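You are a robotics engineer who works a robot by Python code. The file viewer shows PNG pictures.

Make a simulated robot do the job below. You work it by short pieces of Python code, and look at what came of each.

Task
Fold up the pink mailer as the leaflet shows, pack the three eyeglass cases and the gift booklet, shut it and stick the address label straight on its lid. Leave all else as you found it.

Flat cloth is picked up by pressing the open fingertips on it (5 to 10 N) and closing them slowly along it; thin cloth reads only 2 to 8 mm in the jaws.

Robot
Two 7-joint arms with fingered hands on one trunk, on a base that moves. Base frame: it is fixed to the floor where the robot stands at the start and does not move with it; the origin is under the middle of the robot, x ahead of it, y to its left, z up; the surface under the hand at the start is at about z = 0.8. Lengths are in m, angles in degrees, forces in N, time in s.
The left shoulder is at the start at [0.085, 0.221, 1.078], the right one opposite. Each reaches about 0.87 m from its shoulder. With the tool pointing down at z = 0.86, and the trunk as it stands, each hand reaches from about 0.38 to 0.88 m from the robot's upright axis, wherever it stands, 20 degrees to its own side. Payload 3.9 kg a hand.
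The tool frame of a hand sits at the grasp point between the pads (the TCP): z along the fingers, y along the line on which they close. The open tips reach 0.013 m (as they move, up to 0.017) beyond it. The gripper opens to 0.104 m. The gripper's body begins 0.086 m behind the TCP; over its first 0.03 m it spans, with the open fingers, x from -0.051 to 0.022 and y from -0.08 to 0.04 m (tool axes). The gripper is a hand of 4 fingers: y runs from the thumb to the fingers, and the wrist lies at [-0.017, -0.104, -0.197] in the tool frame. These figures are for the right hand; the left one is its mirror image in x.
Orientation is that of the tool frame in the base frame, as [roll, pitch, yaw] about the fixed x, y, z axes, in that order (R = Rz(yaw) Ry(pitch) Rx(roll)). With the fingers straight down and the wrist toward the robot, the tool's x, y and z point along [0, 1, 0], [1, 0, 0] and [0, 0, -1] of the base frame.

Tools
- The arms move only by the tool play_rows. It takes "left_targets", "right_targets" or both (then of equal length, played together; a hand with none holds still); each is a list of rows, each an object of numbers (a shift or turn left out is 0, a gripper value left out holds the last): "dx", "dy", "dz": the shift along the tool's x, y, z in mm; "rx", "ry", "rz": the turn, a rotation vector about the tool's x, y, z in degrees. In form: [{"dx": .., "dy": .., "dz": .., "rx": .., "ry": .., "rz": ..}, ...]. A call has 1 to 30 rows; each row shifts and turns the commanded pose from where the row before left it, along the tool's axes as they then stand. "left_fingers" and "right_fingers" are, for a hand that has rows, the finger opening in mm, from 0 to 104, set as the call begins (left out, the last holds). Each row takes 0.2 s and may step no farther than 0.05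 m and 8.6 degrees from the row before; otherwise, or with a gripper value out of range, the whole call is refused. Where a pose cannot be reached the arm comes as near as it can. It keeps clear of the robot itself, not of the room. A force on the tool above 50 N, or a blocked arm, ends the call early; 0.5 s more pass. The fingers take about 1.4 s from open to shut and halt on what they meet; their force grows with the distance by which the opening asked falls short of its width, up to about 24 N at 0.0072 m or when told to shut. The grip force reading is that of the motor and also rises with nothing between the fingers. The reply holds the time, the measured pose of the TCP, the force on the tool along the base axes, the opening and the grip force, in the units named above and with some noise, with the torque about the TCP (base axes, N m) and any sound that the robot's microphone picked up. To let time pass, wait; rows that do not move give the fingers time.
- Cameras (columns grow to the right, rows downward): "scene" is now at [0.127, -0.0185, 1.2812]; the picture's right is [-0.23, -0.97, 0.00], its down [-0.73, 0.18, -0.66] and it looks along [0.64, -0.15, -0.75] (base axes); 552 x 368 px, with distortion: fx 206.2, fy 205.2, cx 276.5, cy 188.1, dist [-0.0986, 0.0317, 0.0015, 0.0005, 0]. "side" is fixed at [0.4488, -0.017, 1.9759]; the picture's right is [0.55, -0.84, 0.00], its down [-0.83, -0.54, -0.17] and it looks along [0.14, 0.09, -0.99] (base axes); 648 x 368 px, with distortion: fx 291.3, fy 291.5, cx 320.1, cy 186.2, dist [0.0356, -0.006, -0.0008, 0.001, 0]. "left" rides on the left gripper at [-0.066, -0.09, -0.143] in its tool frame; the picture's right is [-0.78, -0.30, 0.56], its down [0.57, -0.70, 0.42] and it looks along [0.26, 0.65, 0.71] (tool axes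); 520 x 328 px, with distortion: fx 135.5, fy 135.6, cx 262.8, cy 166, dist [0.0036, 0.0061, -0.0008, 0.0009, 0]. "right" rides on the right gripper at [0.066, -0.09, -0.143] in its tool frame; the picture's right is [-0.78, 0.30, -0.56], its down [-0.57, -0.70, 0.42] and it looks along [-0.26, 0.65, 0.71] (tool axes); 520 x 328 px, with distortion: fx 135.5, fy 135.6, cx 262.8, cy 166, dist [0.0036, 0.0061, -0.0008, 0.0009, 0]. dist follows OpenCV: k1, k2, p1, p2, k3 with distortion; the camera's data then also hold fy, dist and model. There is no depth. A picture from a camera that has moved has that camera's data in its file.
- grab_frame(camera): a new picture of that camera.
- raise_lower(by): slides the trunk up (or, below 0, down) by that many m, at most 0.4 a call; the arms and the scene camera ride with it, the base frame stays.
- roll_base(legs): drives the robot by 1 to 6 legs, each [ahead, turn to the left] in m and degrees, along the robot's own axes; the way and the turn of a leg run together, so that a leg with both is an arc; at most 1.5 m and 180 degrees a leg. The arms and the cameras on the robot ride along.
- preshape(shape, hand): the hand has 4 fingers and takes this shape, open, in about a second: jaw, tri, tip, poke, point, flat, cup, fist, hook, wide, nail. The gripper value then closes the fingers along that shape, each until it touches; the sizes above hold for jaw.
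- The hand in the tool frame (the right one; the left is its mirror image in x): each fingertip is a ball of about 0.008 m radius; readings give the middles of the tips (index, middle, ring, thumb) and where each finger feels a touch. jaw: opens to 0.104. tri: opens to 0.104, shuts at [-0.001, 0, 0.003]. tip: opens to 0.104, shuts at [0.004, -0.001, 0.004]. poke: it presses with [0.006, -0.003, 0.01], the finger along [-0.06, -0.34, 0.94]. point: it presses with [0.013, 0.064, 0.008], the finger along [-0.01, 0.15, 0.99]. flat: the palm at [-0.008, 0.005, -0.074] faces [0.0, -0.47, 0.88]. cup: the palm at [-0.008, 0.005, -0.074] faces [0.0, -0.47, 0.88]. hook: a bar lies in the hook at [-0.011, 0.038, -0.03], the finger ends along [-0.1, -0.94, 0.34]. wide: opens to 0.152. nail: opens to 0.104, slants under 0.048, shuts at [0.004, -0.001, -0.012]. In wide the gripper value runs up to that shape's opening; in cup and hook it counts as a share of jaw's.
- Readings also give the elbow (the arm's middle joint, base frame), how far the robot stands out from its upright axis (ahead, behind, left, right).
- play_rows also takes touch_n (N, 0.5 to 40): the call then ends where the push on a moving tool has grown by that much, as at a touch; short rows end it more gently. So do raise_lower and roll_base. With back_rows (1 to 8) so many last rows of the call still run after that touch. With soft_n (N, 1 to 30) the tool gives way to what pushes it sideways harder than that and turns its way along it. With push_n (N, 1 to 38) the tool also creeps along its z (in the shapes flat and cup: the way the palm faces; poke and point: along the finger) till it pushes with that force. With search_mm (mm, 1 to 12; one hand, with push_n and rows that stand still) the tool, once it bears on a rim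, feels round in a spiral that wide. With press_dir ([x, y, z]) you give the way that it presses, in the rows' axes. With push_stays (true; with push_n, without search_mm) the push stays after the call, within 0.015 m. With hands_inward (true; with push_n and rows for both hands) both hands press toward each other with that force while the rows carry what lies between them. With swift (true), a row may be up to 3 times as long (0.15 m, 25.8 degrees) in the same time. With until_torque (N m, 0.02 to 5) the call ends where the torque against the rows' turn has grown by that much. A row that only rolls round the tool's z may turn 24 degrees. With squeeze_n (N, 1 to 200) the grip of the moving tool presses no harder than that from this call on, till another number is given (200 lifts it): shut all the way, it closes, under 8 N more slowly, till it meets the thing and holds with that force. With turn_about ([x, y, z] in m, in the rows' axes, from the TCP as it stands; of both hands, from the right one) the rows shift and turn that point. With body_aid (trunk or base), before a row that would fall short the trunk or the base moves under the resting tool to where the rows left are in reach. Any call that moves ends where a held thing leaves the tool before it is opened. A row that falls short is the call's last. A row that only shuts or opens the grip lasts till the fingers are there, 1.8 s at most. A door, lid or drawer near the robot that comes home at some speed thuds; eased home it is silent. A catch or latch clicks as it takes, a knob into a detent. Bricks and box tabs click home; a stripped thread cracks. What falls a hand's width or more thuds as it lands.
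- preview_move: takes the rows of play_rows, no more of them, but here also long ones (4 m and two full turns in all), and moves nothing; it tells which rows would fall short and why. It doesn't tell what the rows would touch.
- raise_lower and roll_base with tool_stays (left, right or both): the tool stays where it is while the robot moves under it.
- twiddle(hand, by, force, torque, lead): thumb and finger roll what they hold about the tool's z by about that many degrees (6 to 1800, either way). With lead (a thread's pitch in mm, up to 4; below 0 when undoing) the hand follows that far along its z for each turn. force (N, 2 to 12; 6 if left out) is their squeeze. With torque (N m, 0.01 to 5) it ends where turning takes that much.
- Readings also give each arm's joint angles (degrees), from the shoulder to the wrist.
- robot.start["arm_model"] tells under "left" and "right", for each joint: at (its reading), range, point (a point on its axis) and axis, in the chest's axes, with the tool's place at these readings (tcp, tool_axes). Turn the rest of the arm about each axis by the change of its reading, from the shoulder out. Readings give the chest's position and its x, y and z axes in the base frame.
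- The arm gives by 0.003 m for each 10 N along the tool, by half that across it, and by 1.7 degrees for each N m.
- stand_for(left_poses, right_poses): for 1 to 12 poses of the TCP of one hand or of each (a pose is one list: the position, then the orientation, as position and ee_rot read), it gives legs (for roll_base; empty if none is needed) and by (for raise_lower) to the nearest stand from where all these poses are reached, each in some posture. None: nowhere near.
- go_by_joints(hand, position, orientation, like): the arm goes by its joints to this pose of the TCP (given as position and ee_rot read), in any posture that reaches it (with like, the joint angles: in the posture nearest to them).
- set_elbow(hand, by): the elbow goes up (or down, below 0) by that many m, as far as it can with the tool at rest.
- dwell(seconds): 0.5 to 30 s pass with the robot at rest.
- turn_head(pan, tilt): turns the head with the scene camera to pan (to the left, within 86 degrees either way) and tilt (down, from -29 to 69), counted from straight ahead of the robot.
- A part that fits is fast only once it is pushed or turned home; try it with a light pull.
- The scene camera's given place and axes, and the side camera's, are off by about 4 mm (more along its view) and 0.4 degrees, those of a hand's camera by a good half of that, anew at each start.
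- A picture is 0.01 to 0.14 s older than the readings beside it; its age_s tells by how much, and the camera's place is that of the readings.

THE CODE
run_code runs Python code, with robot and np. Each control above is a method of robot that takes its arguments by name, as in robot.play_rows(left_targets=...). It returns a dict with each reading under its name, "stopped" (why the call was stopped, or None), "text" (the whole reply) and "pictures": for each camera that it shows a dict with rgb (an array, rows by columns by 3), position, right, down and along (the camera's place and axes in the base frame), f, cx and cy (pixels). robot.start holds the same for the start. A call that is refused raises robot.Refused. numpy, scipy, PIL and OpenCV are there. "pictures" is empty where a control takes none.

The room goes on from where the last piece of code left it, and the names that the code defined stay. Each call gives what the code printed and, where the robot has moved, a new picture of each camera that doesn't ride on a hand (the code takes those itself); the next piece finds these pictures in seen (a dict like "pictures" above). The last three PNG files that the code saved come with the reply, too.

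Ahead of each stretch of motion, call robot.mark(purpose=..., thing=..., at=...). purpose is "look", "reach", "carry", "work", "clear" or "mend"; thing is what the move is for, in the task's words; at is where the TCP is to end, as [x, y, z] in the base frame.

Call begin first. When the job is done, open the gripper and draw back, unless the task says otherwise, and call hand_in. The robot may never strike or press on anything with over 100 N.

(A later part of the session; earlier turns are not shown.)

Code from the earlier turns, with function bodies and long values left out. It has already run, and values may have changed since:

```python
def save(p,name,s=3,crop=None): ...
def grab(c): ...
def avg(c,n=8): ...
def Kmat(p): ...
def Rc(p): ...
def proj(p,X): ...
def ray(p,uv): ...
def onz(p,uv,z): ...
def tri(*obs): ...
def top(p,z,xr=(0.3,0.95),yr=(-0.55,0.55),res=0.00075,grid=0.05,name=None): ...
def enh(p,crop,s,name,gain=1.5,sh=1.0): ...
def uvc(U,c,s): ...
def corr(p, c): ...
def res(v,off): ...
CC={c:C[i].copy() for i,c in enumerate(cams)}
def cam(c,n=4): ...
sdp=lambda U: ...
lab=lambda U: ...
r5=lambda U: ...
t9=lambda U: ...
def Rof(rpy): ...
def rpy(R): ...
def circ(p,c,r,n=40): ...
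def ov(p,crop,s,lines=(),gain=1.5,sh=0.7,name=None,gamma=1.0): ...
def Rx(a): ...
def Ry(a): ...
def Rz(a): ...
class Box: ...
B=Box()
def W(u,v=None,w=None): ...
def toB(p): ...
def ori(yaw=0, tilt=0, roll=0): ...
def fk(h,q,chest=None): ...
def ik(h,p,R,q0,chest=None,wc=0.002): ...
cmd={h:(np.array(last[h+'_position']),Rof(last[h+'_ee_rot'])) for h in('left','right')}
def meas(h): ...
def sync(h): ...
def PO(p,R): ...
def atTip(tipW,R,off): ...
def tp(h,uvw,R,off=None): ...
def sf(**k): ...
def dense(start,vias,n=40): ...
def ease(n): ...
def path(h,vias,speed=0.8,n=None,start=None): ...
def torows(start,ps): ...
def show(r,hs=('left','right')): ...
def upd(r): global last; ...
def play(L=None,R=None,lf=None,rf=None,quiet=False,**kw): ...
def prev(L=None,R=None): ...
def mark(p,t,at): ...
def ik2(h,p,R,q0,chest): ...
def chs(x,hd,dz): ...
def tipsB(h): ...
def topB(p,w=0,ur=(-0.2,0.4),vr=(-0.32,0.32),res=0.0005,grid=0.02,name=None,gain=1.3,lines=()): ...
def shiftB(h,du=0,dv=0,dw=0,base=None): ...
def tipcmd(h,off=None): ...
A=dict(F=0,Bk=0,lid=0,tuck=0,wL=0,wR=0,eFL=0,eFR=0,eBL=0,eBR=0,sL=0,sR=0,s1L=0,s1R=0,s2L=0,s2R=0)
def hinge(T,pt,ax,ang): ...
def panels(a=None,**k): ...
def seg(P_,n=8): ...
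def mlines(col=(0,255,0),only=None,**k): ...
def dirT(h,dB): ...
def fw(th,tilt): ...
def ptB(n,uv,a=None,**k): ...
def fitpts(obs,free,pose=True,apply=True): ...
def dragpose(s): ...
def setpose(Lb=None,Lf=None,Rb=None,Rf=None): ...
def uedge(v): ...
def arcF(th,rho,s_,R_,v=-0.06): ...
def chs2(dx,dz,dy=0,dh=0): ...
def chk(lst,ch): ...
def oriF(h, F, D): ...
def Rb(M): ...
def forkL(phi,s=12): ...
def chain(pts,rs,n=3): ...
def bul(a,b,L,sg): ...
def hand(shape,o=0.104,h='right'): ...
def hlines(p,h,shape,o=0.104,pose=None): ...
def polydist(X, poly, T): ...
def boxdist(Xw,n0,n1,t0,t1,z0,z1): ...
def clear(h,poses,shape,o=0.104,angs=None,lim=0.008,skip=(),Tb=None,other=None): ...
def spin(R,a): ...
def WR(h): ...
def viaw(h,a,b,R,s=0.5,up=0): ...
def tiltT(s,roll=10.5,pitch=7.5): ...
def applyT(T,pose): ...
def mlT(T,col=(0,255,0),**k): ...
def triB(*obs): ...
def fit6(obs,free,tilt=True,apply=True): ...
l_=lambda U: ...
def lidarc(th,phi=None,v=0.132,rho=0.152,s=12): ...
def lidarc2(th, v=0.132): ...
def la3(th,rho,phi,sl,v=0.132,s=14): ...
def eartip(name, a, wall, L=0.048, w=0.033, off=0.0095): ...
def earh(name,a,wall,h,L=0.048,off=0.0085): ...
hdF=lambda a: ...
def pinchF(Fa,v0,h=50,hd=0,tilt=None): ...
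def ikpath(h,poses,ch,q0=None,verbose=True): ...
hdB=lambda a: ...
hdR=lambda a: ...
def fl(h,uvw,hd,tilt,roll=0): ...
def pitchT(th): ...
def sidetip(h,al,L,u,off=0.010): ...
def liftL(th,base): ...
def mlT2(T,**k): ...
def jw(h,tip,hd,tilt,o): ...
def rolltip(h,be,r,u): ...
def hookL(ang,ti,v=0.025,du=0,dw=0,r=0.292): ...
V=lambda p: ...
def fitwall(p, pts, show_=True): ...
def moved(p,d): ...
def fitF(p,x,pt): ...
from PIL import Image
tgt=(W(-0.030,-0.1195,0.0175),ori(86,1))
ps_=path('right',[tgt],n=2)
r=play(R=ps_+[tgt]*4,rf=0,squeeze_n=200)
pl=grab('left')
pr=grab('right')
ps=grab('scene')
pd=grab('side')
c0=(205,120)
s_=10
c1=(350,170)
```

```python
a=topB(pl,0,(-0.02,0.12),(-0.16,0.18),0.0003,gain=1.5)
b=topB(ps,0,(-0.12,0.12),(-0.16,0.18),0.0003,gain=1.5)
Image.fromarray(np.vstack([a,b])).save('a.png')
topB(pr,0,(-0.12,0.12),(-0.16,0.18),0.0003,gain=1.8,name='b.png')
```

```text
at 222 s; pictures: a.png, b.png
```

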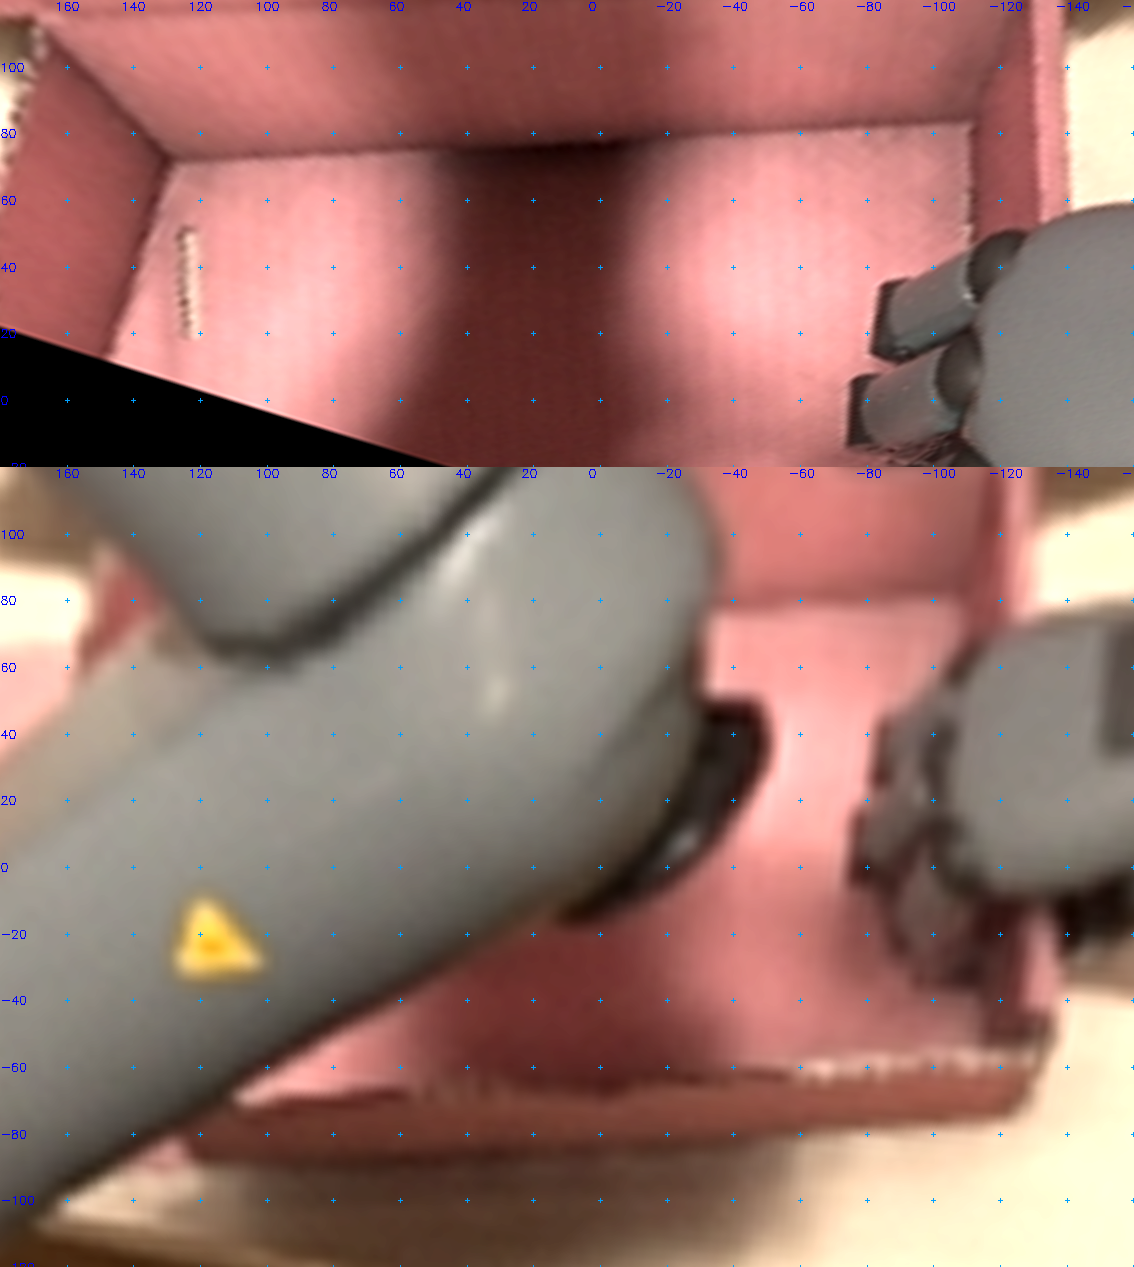

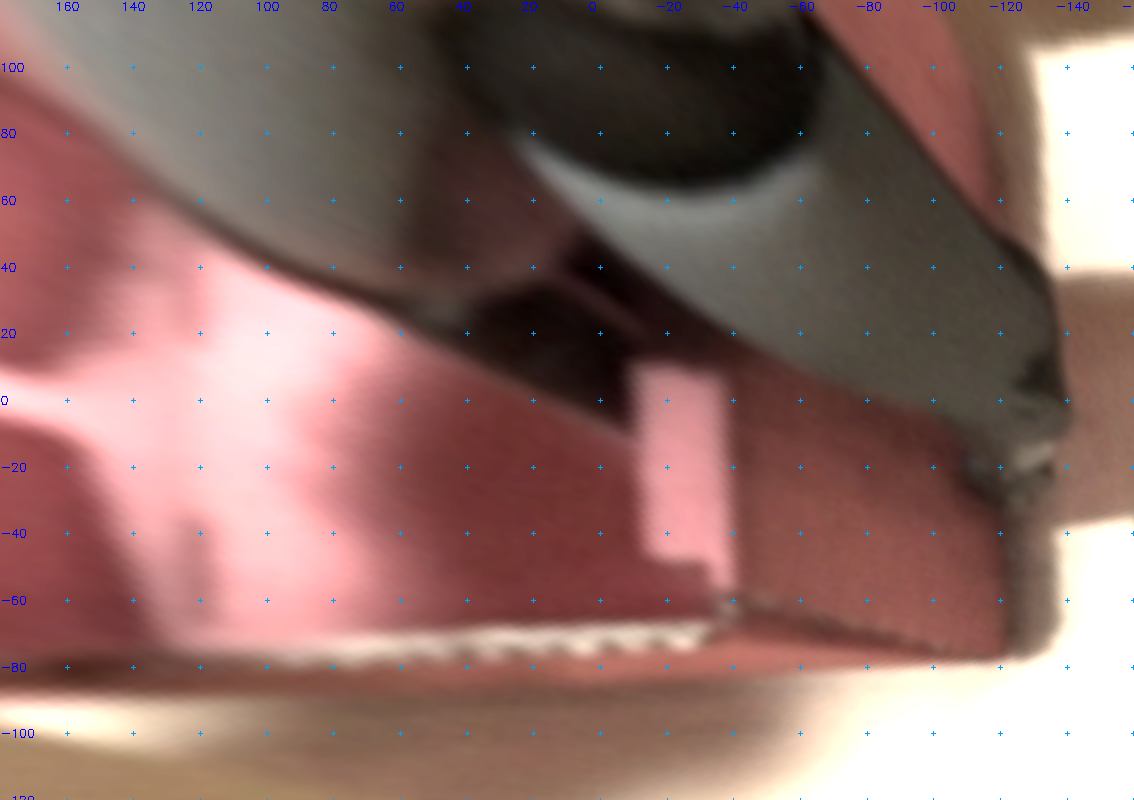

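```python
pl=cam('left',6);pr=cam('right',6);ps=cam('scene',6);pd=cam('side',6)
print(CC)
c0=(205,120);s_=10
for nm,U in dict(inner_front=(587,230),notch=(553,290),outer_top_front=(492,288),inner_mid=(815,380),outer_mid=(785,470)).items():
    print(nm,[np.round(toB(onz(pr,uvc(U,c0,s_),B.c[2]+w))*1000,1) for w in (0.0715,0.0735,0.0755)])
print('foot',np.round(toB(onz(pr,uvc((212,607),c0,s_),B.c[2]-0.001))*1000,1))
for nm,U in dict(foot_back=(352,498),speck=(510,625),foot2=(440,565)).items():
    print(nm,np.round(toB(onz(pl,uvc(U,c1,s_),B.c[2]))*1000,1))
for nm,U in dict(in_back=(228,308),out_back=(262,283),in_mid=(600,555),out_mid=(630,512)).items():
    print(nm,[np.round(toB(onz(pl,uvc(U,c1,s_),B.c[2]+w))*1000,1) for w in (0.0715,0.0735,0.0755)])
a=topB(pl,0,(-0.0,0.10),(-0.16,0.18),0.0003,gain=1.5)
b=topB(pd,0,(-0.11,0.11),(-0.16,0.18),0.0003,gain=1.5)
Image.fromarray(np.vstack([a,b])).save('a.png')
```

```text
{'scene': array([ 0.001 , -0.0005, -0.0047, -0.0059, -0.0002, -0.0059]), 'side': array([ 0.0013, -0.0005,  0.0021, -0.0017, -0.0031, -0.0012]), 'left': array([-0.0004,  0.0002,  0.0006,  0.002 , -0.0015,  0.001 ]), 'right': array([-0.0004,  0.0002,  0.0001, -0.0005,  0.0005,  0.0013])}
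inner_front [array([ -72.5, -102.2,   71.5]), array([ -73.2, -104.7,   73.5]), array([ -73.9, -107.1,   75.5])]
notch [array([ -73.6, -112.7,   71.5]), array([ -74.3, -114.9,   73.5]), array([ -75. , -117.2,   75.5])]
outer_top_front [array([ -79.4, -117.4,   71.5]), array([ -79.9, -119.5,   73.5]), array([ -80.5, -121.6,   75.5])]
inner_mid [array([-41.1, -99.9,  71.5]), array([ -42.5, -102.4,   73.5]), array([ -43.9, -104.9,   75.5])]
outer_mid [array([ -42.8, -114.8,   71.5]), array([ -44.2, -117. ,   73.5]), array([ -45.6, -119.1,   75.5])]
foot [ -77.3 -121.    -1. ]
foot_back [  82.  -110.3    0. ]
speck [  51.6 -109.4    0. ]
foot2 [  64.8 -110.4    0. ]
in_back [array([  86.6, -108.6,   71.5]), array([  85.4, -108.1,   73.5]), array([  84.3, -107.5,   75.5])]
out_back [array([  86.8, -116.3,   71.5]), array([  85.7, -115.7,   73.5]), array([  84.6, -115.1,   75.5])]
in_mid [array([  27.4, -110.2,   71.5]), array([  26.6, -109.6,   73.5]), array([  25.9, -109.1,   75.5])]
out_mid [array([  29.8, -118.2,   71.5]), array([  29.1, -117.6,   73.5]), array([  28.3, -117. ,   75.5])]
at 222 s; pictures: a.png
```

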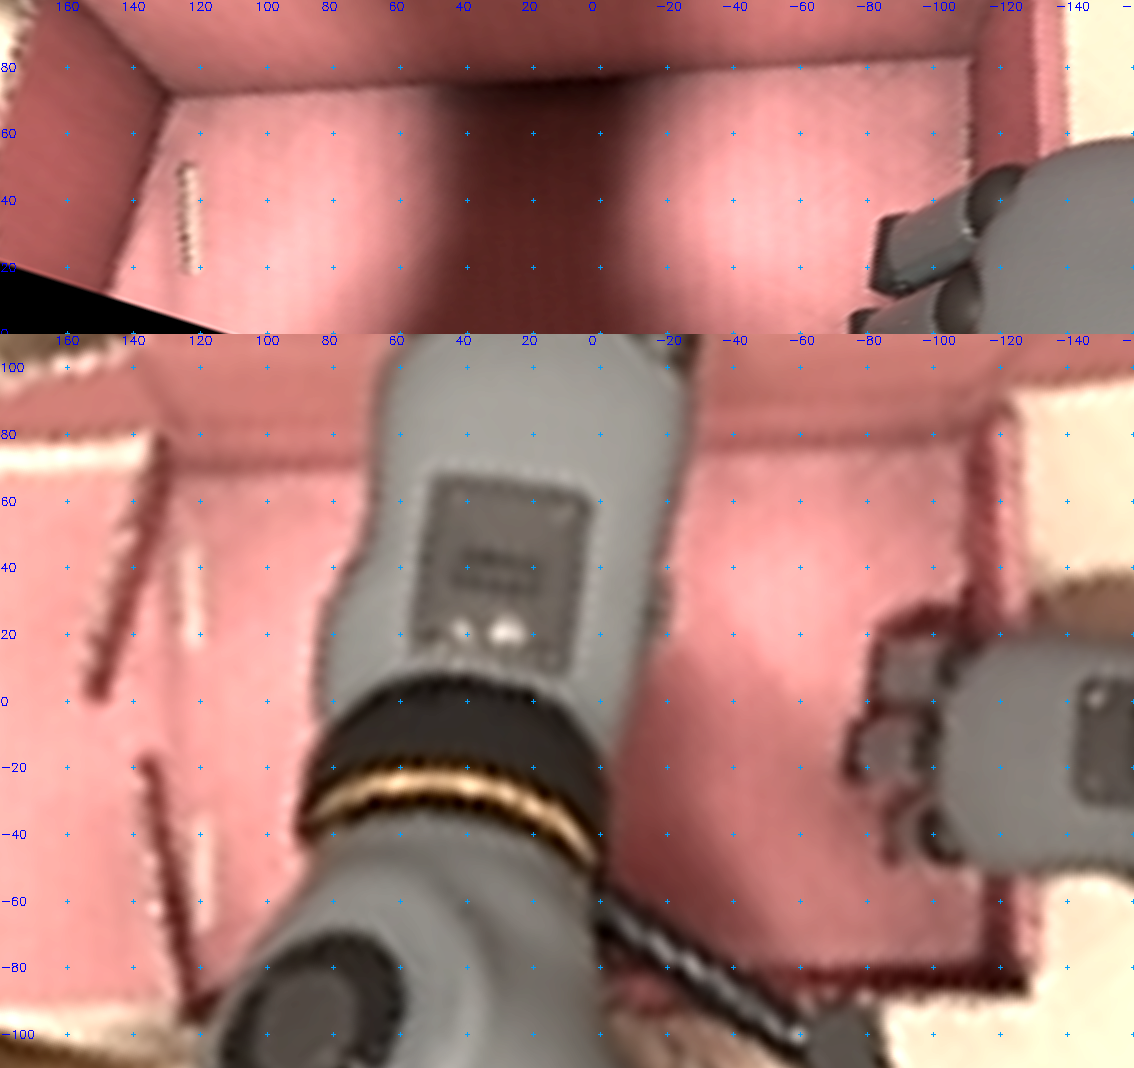

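```python
IDX={'left':np.array([-0.0117,0.0553,0.0035])}
def idxL(uvw,hd,tilt,roll=0,off=None): return tp('left',uvw,ori(hd,tilt,roll),IDX['left'] if off is None else off)
ch=chs2(0,0)
oth=('right','jaw',0.004,meas('right'))
A.update(s1R=66,s2R=112,sR=92,F=85)
for nm,uvw,hd,ti,ro in [('front',(-0.068,-0.1105,0.0855),-25,25,0),('front2',(-0.068,-0.1105,0.0855),-15,30,-10),('front3',(-0.068,-0.1105,0.0855),0,30,-20),('back',(0.060,-0.105,0.0855),-45,15,-10),('back2',(0.060,-0.105,0.0855),-60,20,0)]:
    P_=idxL(uvw,hd,ti,ro)
    print(nm,np.round(toB(P_[0])*1000)); clear('left',[P_],'jaw',0.094,other=oth,lim=0.01)
    ikpath('left',[P_],ch)
    prev(L=None) if False else None
```

```text
front [-110.  -78.   65.]
    left ('index', 'sR') [(0, 8)]
    left ('index', 's1R') [(0, 2)]
    left ('index', 's2R') [(0, 2)]
    left ('index', 'hand') [(0, -2)]
    left ('middle', 'hand') [(0, -13)]
    left ('ring', 'hand') [(0, -5)]
    0 [ 13.  31. -88. 113. -49. -69.  87.] 0.0
front2 [-114.  -91.   59.]
    left ('index', 'sR') [(0, 8)]
    left ('index', 's1R') [(0, 2)]
    left ('index', 's2R') [(0, 2)]
    left ('index', 'hand') [(0, -2)]
    left ('middle', 'hand') [(0, -9)]
    left ('ring', 'hand') [(0, 0)]
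    0 [ 11.  26. -89. 106. -58. -73. 105.] 0.0
front3 [-118. -108.   58.]
    left ('index', 'sR') [(0, 8)]
    left ('index', 's1R') [(0, 2)]
    left ('index', 's2R') [(0, 2)]
    left ('index', 'hand') [(0, -2)]
    left ('middle', 'F') [(0, 10)]
    left ('middle', 'hand') [(0, -3)]
    left ('ring', 'F') [(0, 6)]
    left ('ring', 'hand') [(0, 9)]
    0 [  9.  16. -91.  98. -60. -84. 119.] 0.001
back [ 28. -60.  73.]
    left ('palm', 'lid') [(0, 5)]
    left ('index', 's1R') [(0, 4)]
    left ('index', 's2R') [(0, 4)]
    left ('middle', 'Bk') [(0, 3)]
    left ('middle', 'lid') [(0, -7)]
    left ('ring', 'Bk') [(0, 5)]
    left ('ring', 'lid') [(0, -10)]
    0 [ 19.  36. -60. 112.  11. -39.  41.] 0.0
back2 [ 44. -53.  70.]
    left ('palm', 'lid') [(0, -3)]
    left ('index', 's1R') [(0, 4)]
    left ('index', 's2R') [(0, 4)]
    left ('middle', 'Bk') [(0, 5)]
    left ('middle', 'lid') [(0, -7)]
    left ('middle', 'wR') [(0, 9)]
    left ('ring', 'lid') [(0, -9)]
    0 [ 21.  39. -61. 110.  22. -29.  18.] 0.0
at 222 s; pictures: none, as the robot has not moved
```

```python
sync('left')
Pp=idxL((-0.068,-0.1105,0.0935),-10,25,-10)
v1=shiftB('left',0.004,0,0.038)
v2=(W(0.01,-0.005,0.305),ori(-2,22,-2))
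v3=(W(-0.10,-0.07,0.17),ori(-8,25,-8))
v4=shiftB('left',-0.003,0.002,0.035,base=Pp)
Lp=path('left',[v1,v2,v3,v4,Pp],speed=0.8)
print(len(Lp)); clear('left',Lp,'jaw',0.094,other=oth,lim=0.008)
prev(L=Lp)
_=ikpath('left',Lp[::3]+[Lp[-1]],ch)
```

```text
12
    left ('index', 'hand') [(9, 4), (10, -3), (11, -4)]
    left ('middle', 'hand') [(9, 6), (10, -5), (11, -7)]
    left ('ring', 'hand') [(10, 4), (11, 3)]
left hand would fall short: row 7, 9 (row 7: the arm would meet the robot's body; short by 0.01 m and 0.0 degrees; another posture of the arm reaches the last pose; with body_aid the robot looks for a place from which the rows are in reach)
left fingertips at the last pose, as now bent (base frame): [[0.424, -0.186, 0.896], [0.43, -0.164, 0.892], [0.436, -0.141, 0.892], [0.327, -0.155, 0.849]]
    0 [ 33.  36. -56. 134.  -5. -92.  68.] 0.0
    1 [  56.   40.  -77.  143.    3. -111.   97.] 0.0
    2 [  30.   26.  -87.  133.  -32. -104.   89.] 0.0
    3 [ 14.  23. -90. 116. -49. -85.  97.] 0.0
    4 [ 13.  23. -91. 109. -51. -81. 102.] 0.0
at 222 s; pictures: scene, side
```

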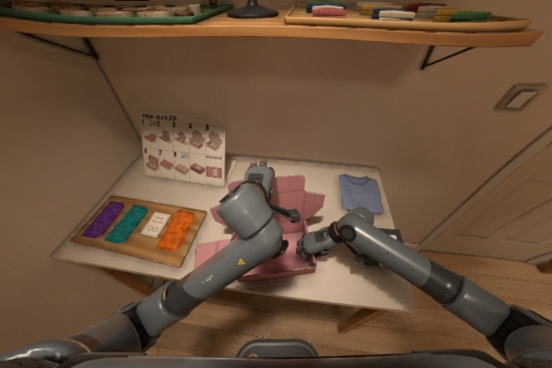

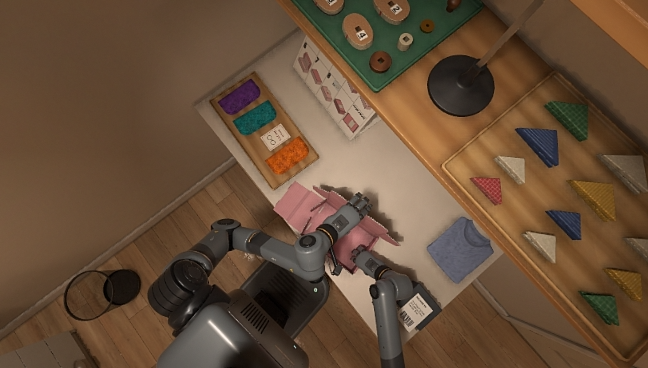

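```python
for hd,ro,ti in [(-18,-14,22),(-25,-18,20)]:
    Pp=idxL((-0.068,-0.1105,0.0935),hd,ti,ro)
    v1=shiftB('left',0.004,0,0.036)
    v2=(W(0.015,0.0,0.298),ori(-14,22,-3))
    v3=(W(-0.075,-0.04,0.19),ori(-26,22,-10))
    v4=shiftB('left',-0.004,0.004,0.03,base=Pp)
    Lp=path('left',[v1,v2,v3,v4,Pp],speed=0.8)
    print(len(Lp)); clear('left',Lp,'jaw',0.094,other=oth,lim=0.006)
    prev(L=Lp+[shiftB('left',0,0,-0.016,base=Pp)])
```

```text
12
    left ('index', 'hand') [(9, 5), (10, -3), (11, -4)]
    left ('middle', 'hand') [(9, 3), (10, -8), (11, -11)]
    left ('ring', 'hand') [(10, 0), (11, -2)]
every row is in reach
left fingertips at the last pose, as now bent (base frame): [[0.424, -0.186, 0.88], [0.433, -0.165, 0.874], [0.442, -0.144, 0.873], [0.33, -0.143, 0.838]]
12
    left ('index', 'hand') [(9, 5), (10, -3), (11, -5)]
    left ('middle', 'hand') [(9, 0), (10, -11), (11, -14)]
    left ('ring', 'hand') [(10, -5), (11, -7)]
every row is in reach
left fingertips at the last pose, as now bent (base frame): [[0.424, -0.186, 0.88], [0.435, -0.167, 0.873], [0.446, -0.147, 0.87], [0.334, -0.133, 0.841]]
at 222 s; pictures: scene, side
```

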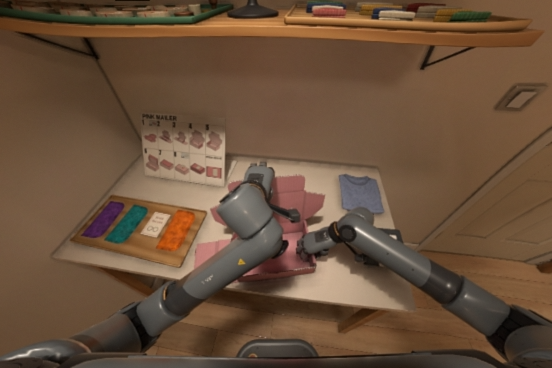

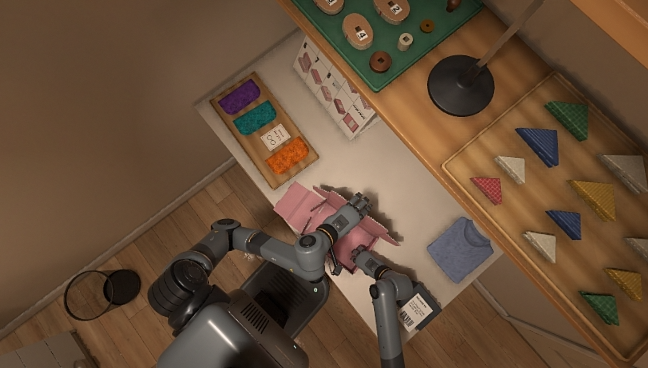

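```python
for hd,ro,ti in [(-10,-12,24),(-6,-14,24)]:
    Pp=idxL((-0.069,-0.1105,0.0935),hd,ti,ro)
    v3=(W(-0.075,-0.04,0.19),ori(-24,22,-10))
    v4=shiftB('left',-0.004,0.004,0.03,base=idxL((-0.069,-0.1105,0.0935),hd-5,ti,ro))
    Lp=path('left',[v1,v2,v3,v4,Pp],speed=0.8)
    dn=shiftB('left',0,0,-0.013,base=Pp)
    print(len(Lp)); clear('left',Lp+[dn],'jaw',0.094,other=oth,lim=0.006)
    prev(L=Lp+[dn])
```

```text
12
    left ('middle', 'hand') [(9, 5), (10, -5), (11, -6), (12, -6)]
    left ('index', 'hand') [(10, -2), (11, -3), (12, 1)]
    left ('ring', 'hand') [(10, 4), (11, 4), (12, 4)]
    left ('index', 'sR') [(12, 4)]
    left ('index', 's1R') [(12, -3)]
    left ('index', 's2R') [(12, -3)]
every row is in reach
left fingertips at the last pose, as now bent (base frame): [[0.423, -0.186, 0.883], [0.429, -0.164, 0.878], [0.435, -0.142, 0.877], [0.325, -0.156, 0.837]]
12
    left ('index', 'hand') [(10, -2), (11, -3), (12, 1)]
    left ('middle', 'hand') [(10, -3), (11, -5), (12, -4)]
    left ('ring', 'hand') [(11, 6)]
    left ('index', 'sR') [(12, 4)]
    left ('index', 's1R') [(12, -3)]
    left ('index', 's2R') [(12, -3)]
every row is in reach
left fingertips at the last pose, as now bent (base frame): [[0.423, -0.186, 0.883], [0.428, -0.164, 0.877], [0.431, -0.141, 0.876], [0.323, -0.164, 0.838]]
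at 222 s; pictures: scene, side
```

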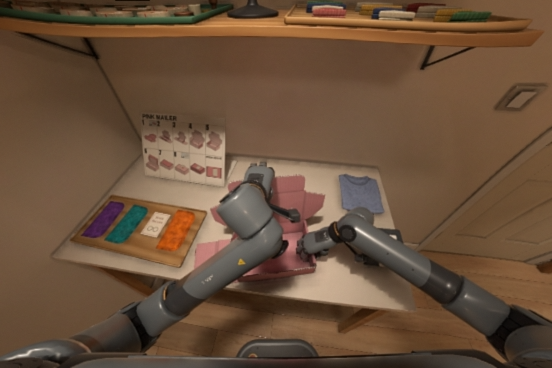

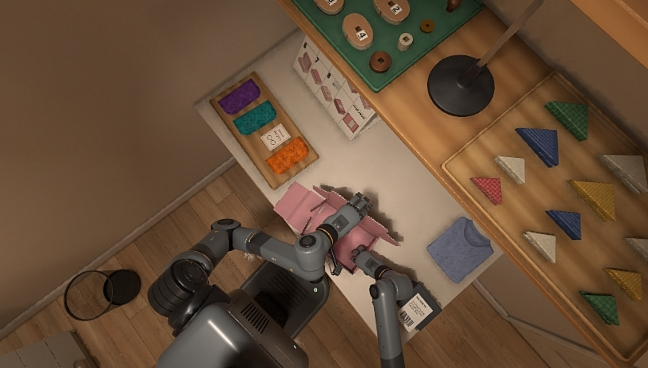

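```python
Pp=idxL((-0.069,-0.1105,0.0935),-10,24,-12)
v4=shiftB('left',-0.004,0.004,0.03,base=idxL((-0.069,-0.1105,0.0935),-15,24,-12))
Lp=path('left',[v1,v2,v3,v4,Pp],speed=0.7)
mark('reach','top strip of the right side wall',Pp[0])
r=play(L=Lp)
print(tipsB('left'));print(tipsB('right'))
pl=cam('left',4);pr=cam('right',4)
ov(pr,(195,100,325,230),9,name='r.png',gain=1.9)
print(proj(pl,W(-0.069,-0.11,0.076)))
ov(pl,(0,0,520,328),3,name='l.png',gain=1.4)
```

```text
t 226.1 stopped None
  left B [-116.6  -95.9   72.3] err [ 2.2 -1.7  0.1] ang 0.4 F [-0.3  0.6 -0.4] M [-0.02  0.03  0.  ] w 0.0932 gf 0.0 q [-12.  18. -73. 108. -65. -61.  90.]
  right B [ -30.1 -120.    16.3] err [-0.1 -0.5 -1.2] ang 0.1 F [-0.2  0.8  1.3] M [-0.03  0.03  0.01] w 0.0118 gf 23.8 q [ 11.  48. -40. 115.  71. -61. -50.]
  > right_touch: [[0.0073, 0.0061, 0.0029], [-0.0123, 0.0085, 0.002], [-0.0318, 0.0108, -0.0004], [0.0014, -0.0019, 0.0015]]
  > left joints allow a turn about the tool's z of: [170.0, -40.0]
[[ -66.385  -113.3138   94.3083]
 [ -63.0674  -89.7314   88.9192]
 [ -59.8984  -66.3892   88.03  ]
 [-166.7727  -91.8243   48.0742]]
[[ -37.0407 -107.6033   13.5857]
 [ -18.7375 -106.8037   13.6187]
 [   2.0551 -104.8381   17.4732]
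 [ -30.721  -127.2301   15.1855]]
[265.2335 170.3216]
at 226 s; pictures: scene, side, r.png, l.png
```

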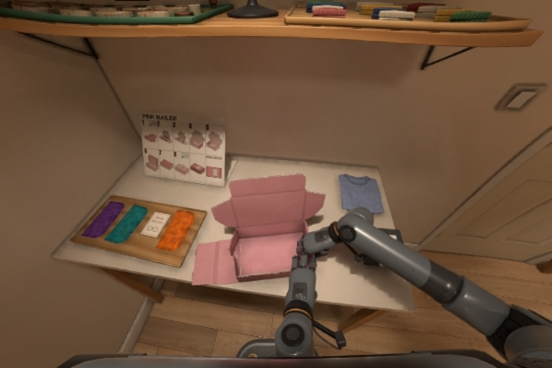

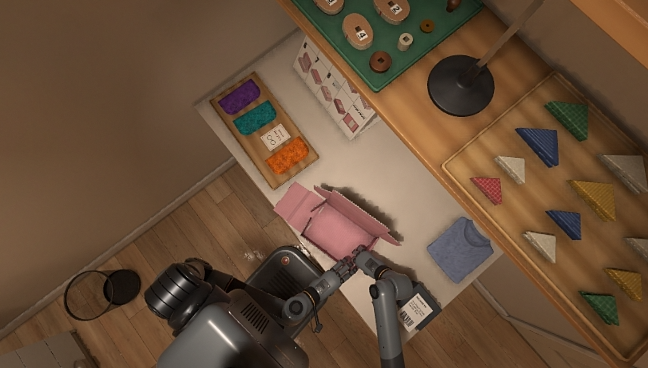

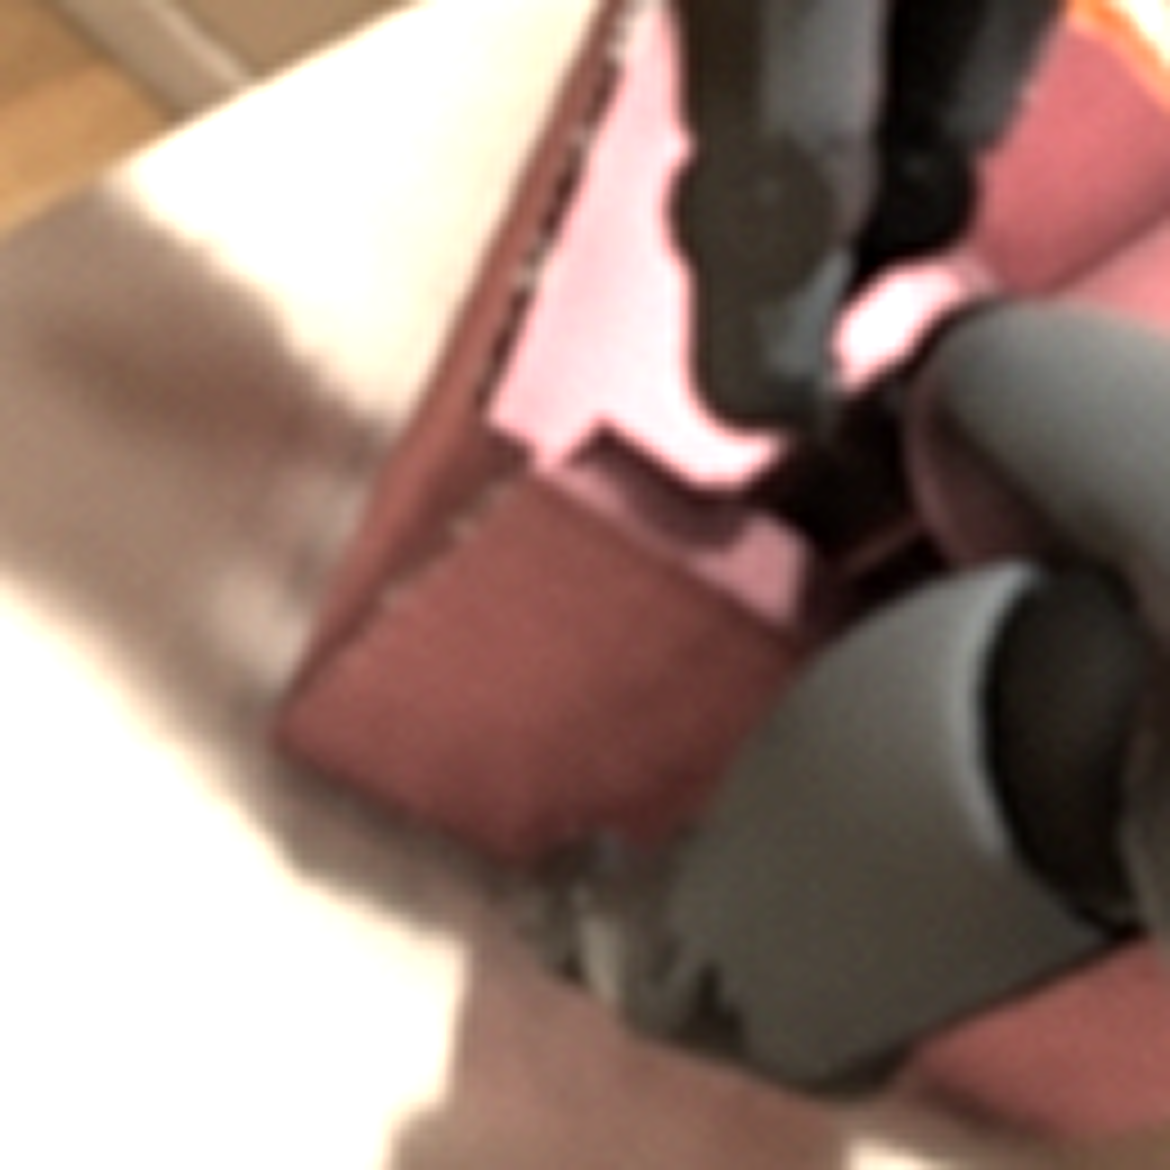

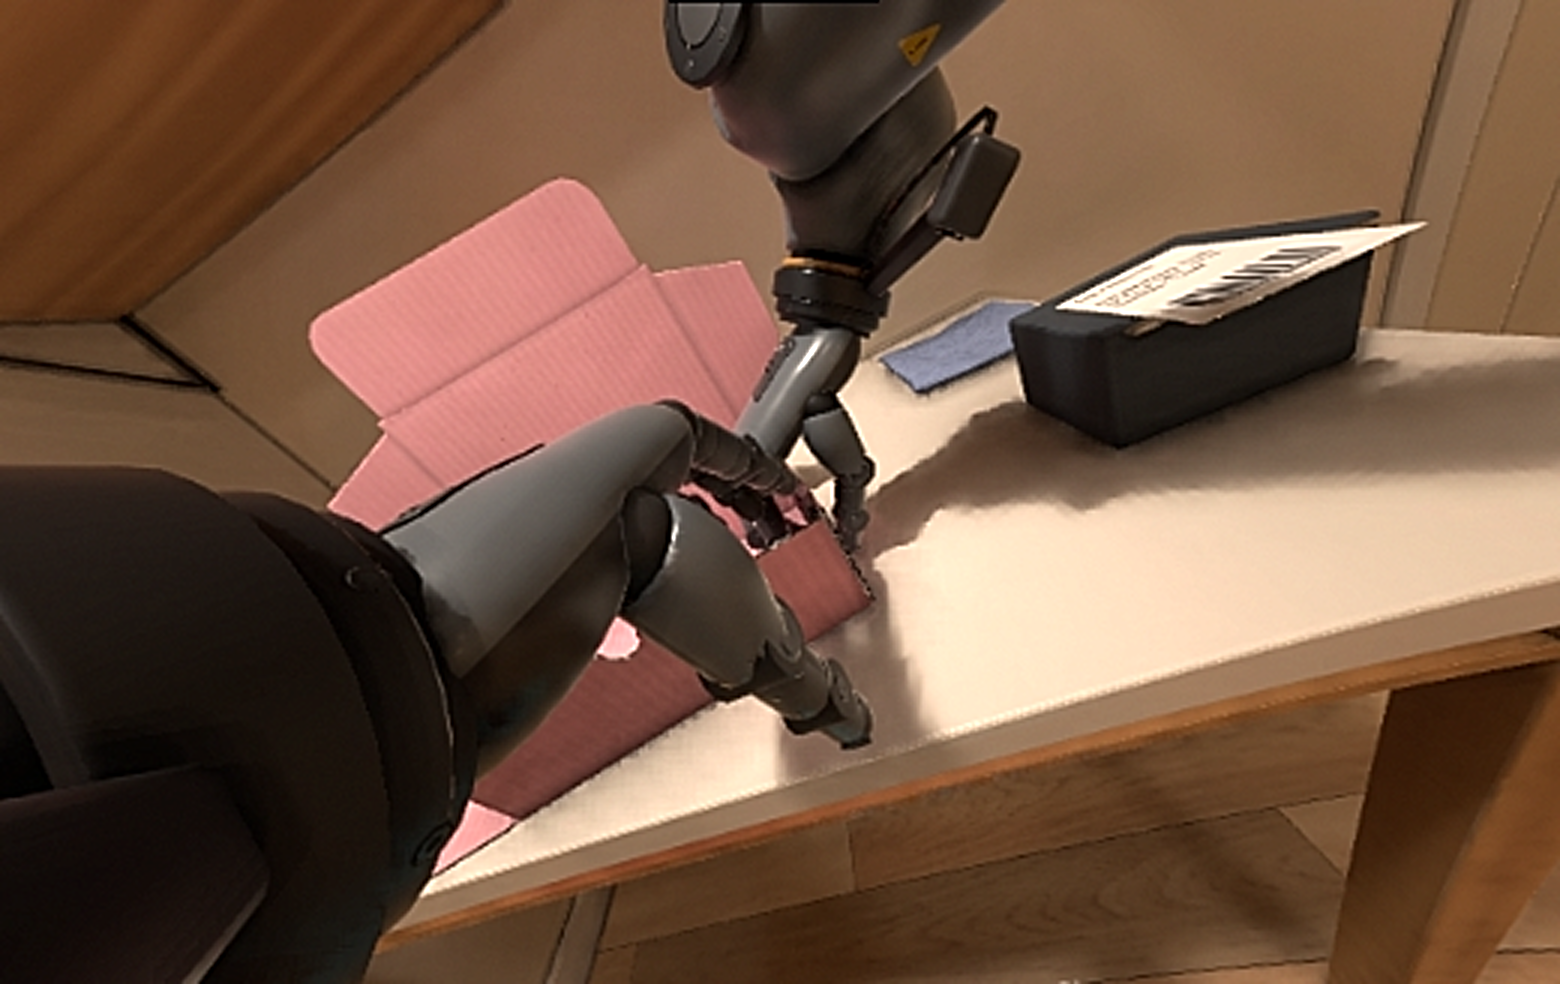

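```python
pl=cam('left',10);pr=cam('right',10);pd=cam('side',6);ps=cam('scene',6)
ov(pl,(240,145,300,210),16,name='l.png',gain=1.6,gamma=0.85)
c0=(195,100);s_=9
for nm,U in dict(inner_front=(603,420),outer_top_front=(535,478),inner_mid=(812,545),outer_mid=(790,632),Ftop=(480,425)).items():
    print(nm,[np.round(toB(onz(pr,uvc(U,c0,s_),B.c[2]+w))*1000,1) for w in (0.0715,0.0735,0.0755)])
print('foot',np.round(toB(onz(pr,uvc((275,735),c0,s_),B.c[2]-0.001))*1000,1))
topB(pd,0,(-0.12,0.14),(-0.16,0.2),0.0003,gain=1.4,name='d.png')
ov(ps,(185,165,345,295),7,name='s.png',gain=1.5)
```

```text
inner_front [array([ -73.1, -108.2,   71.5]), array([ -73.8, -110.5,   73.5]), array([ -74.5, -112.8,   75.5])]
outer_top_front [array([ -77.8, -121.8,   71.5]), array([ -78.4, -123.7,   73.5]), array([ -79. , -125.7,   75.5])]
inner_mid [array([ -42.5, -104.6,   71.5]), array([ -43.9, -106.9,   73.5]), array([ -45.3, -109.3,   75.5])]
outer_mid [array([ -43.3, -119.1,   71.5]), array([ -44.6, -121.2,   73.5]), array([ -46. , -123.2,   75.5])]
Ftop [array([ -85.4, -119.9,   71.5]), array([ -85.8, -122. ,   73.5]), array([ -86.2, -124. ,   75.5])]
foot [ -77.8 -122.6   -1. ]
at 226 s; pictures: l.png, d.png, s.png
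```

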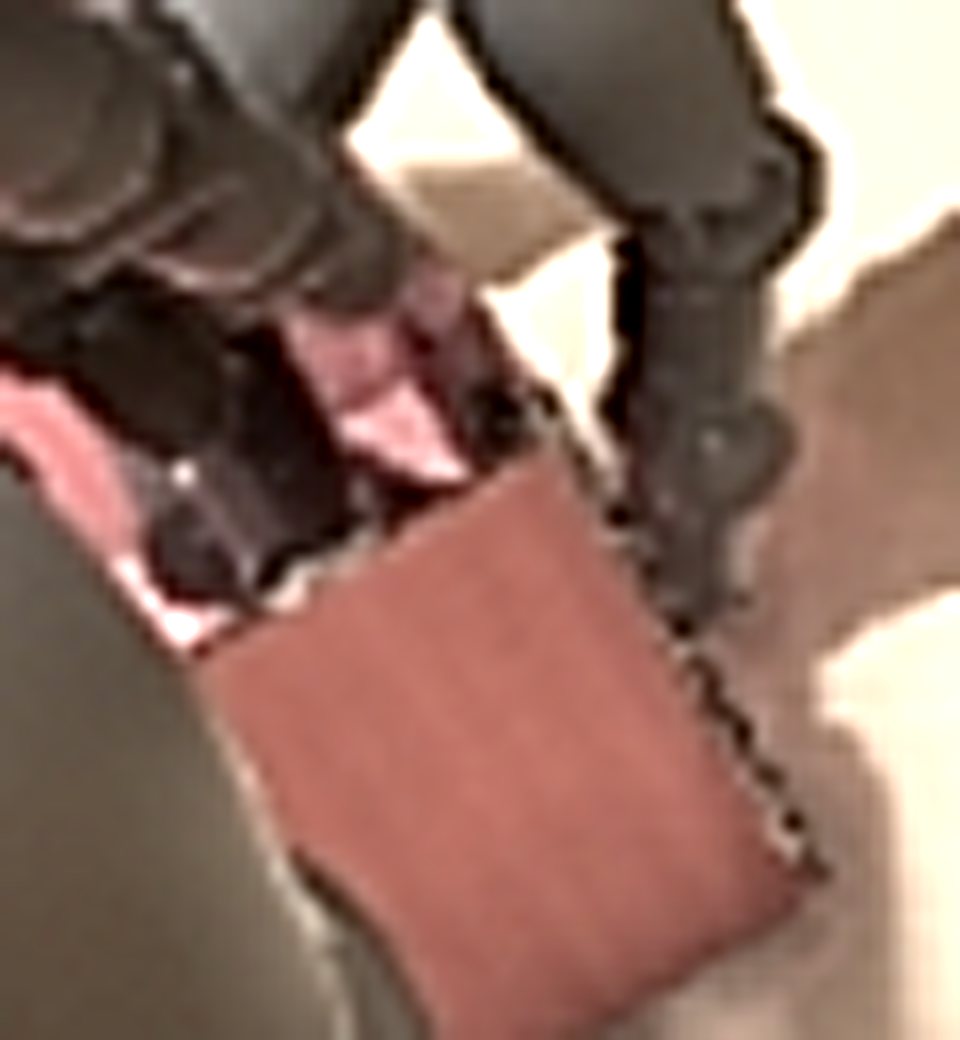

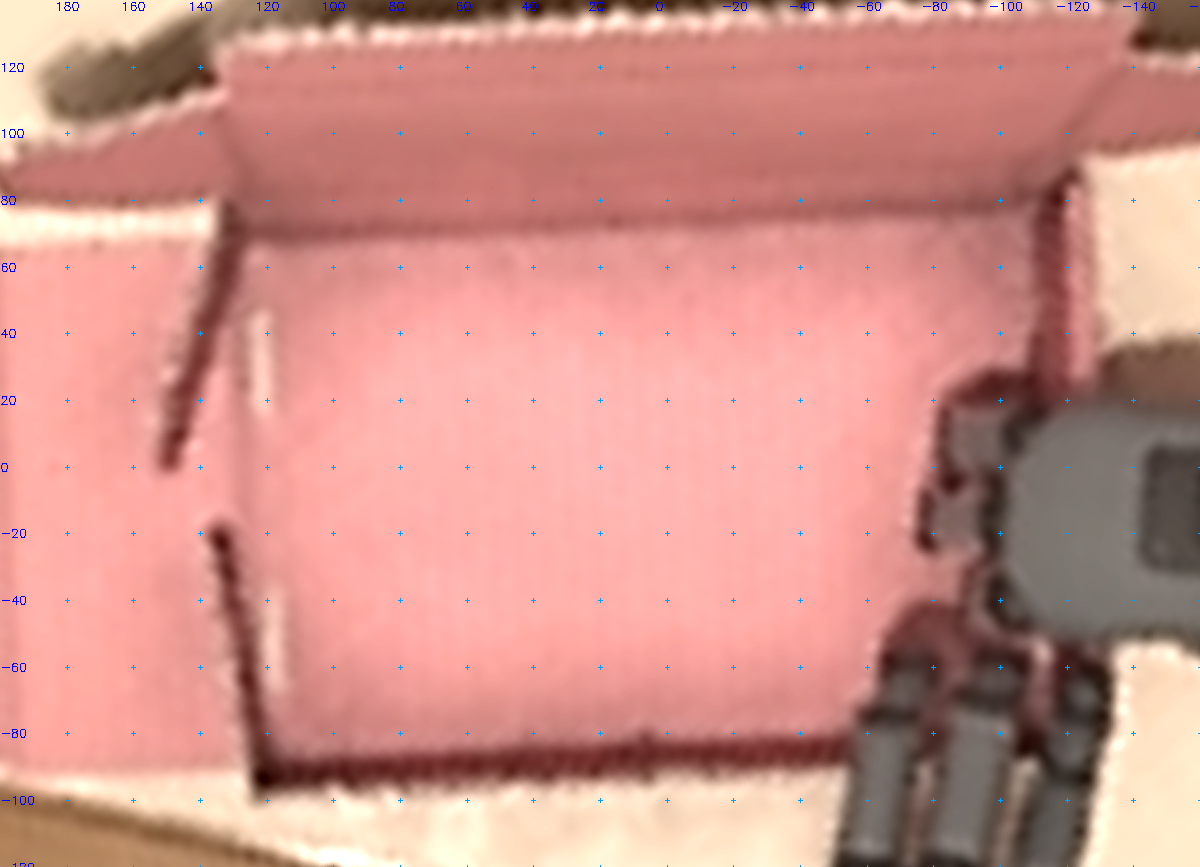

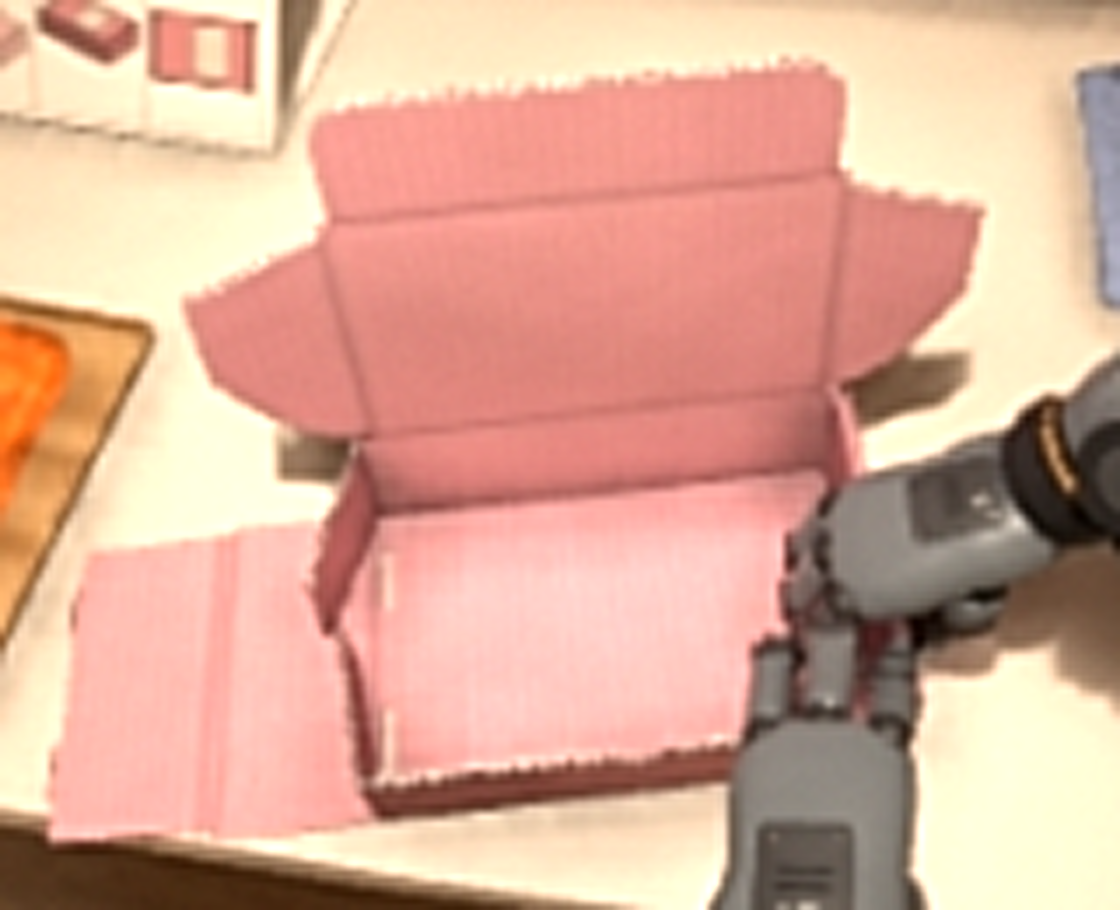

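```python
sync('left')
b0=shiftB('left',-0.0015,0,0)
dn=[shiftB('left',0,0,-d,base=b0) for d in np.arange(0.004,0.0281,0.003)]
mark('work','top strip of the right side wall',dn[4][0])
r=play(L=dn,R=[cmd['right']]*len(dn),rf=0,squeeze_n=7,touch_n=16)
print(tipsB('left'));print(tipsB('right'))
pr=cam('right',6)
ov(pr,(195,100,325,230),9,name='r.png',gain=1.9)
```

```text
t 228.6 stopped None
  left B [-119.5  -93.4   44. ] err [-1.4  2.4 -0.3] ang 0.2 F [1.4 2.  0.7] M [0.02 0.03 0.06] w 0.092 gf 0.1 q [-11.  18. -74. 103. -66. -60.  95.]
  right B [ -30.3 -119.9   16.5] err [-0.3 -0.4 -1. ] ang 0.1 F [-0.4 -0.4 -0.3] M [-0.03 -0.01  0.01] w 0.009 gf 7.3 q [ 11.  48. -40. 115.  71. -61. -50.]
  > left_touch: [[-0.0166, 0.0577, 0.01], -, -, -]
  > right_touch: [[0.0072, 0.0051, 0.0037], [-0.0118, 0.0072, 0.0021], -, [0.0001, -0.0042, 0.0026]]
  > left joints allow a turn about the tool's z of: [180.0, -40.0]
  > right joints allow a turn about the tool's z of: [80.0, -220.0]
[[ -71.2427 -110.3828   64.8684]
 [ -65.9483  -87.4016   60.7342]
 [ -62.7453  -64.0626   59.8845]
 [-169.575   -89.2933   19.6805]]
[[ -37.5829 -107.9789   12.7978]
 [ -17.6705 -107.1077   13.6378]
 [   1.7821 -104.2496   17.4123]
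 [ -30.5279 -131.3523   13.2998]]
at 229 s; pictures: scene, side, r.png
```

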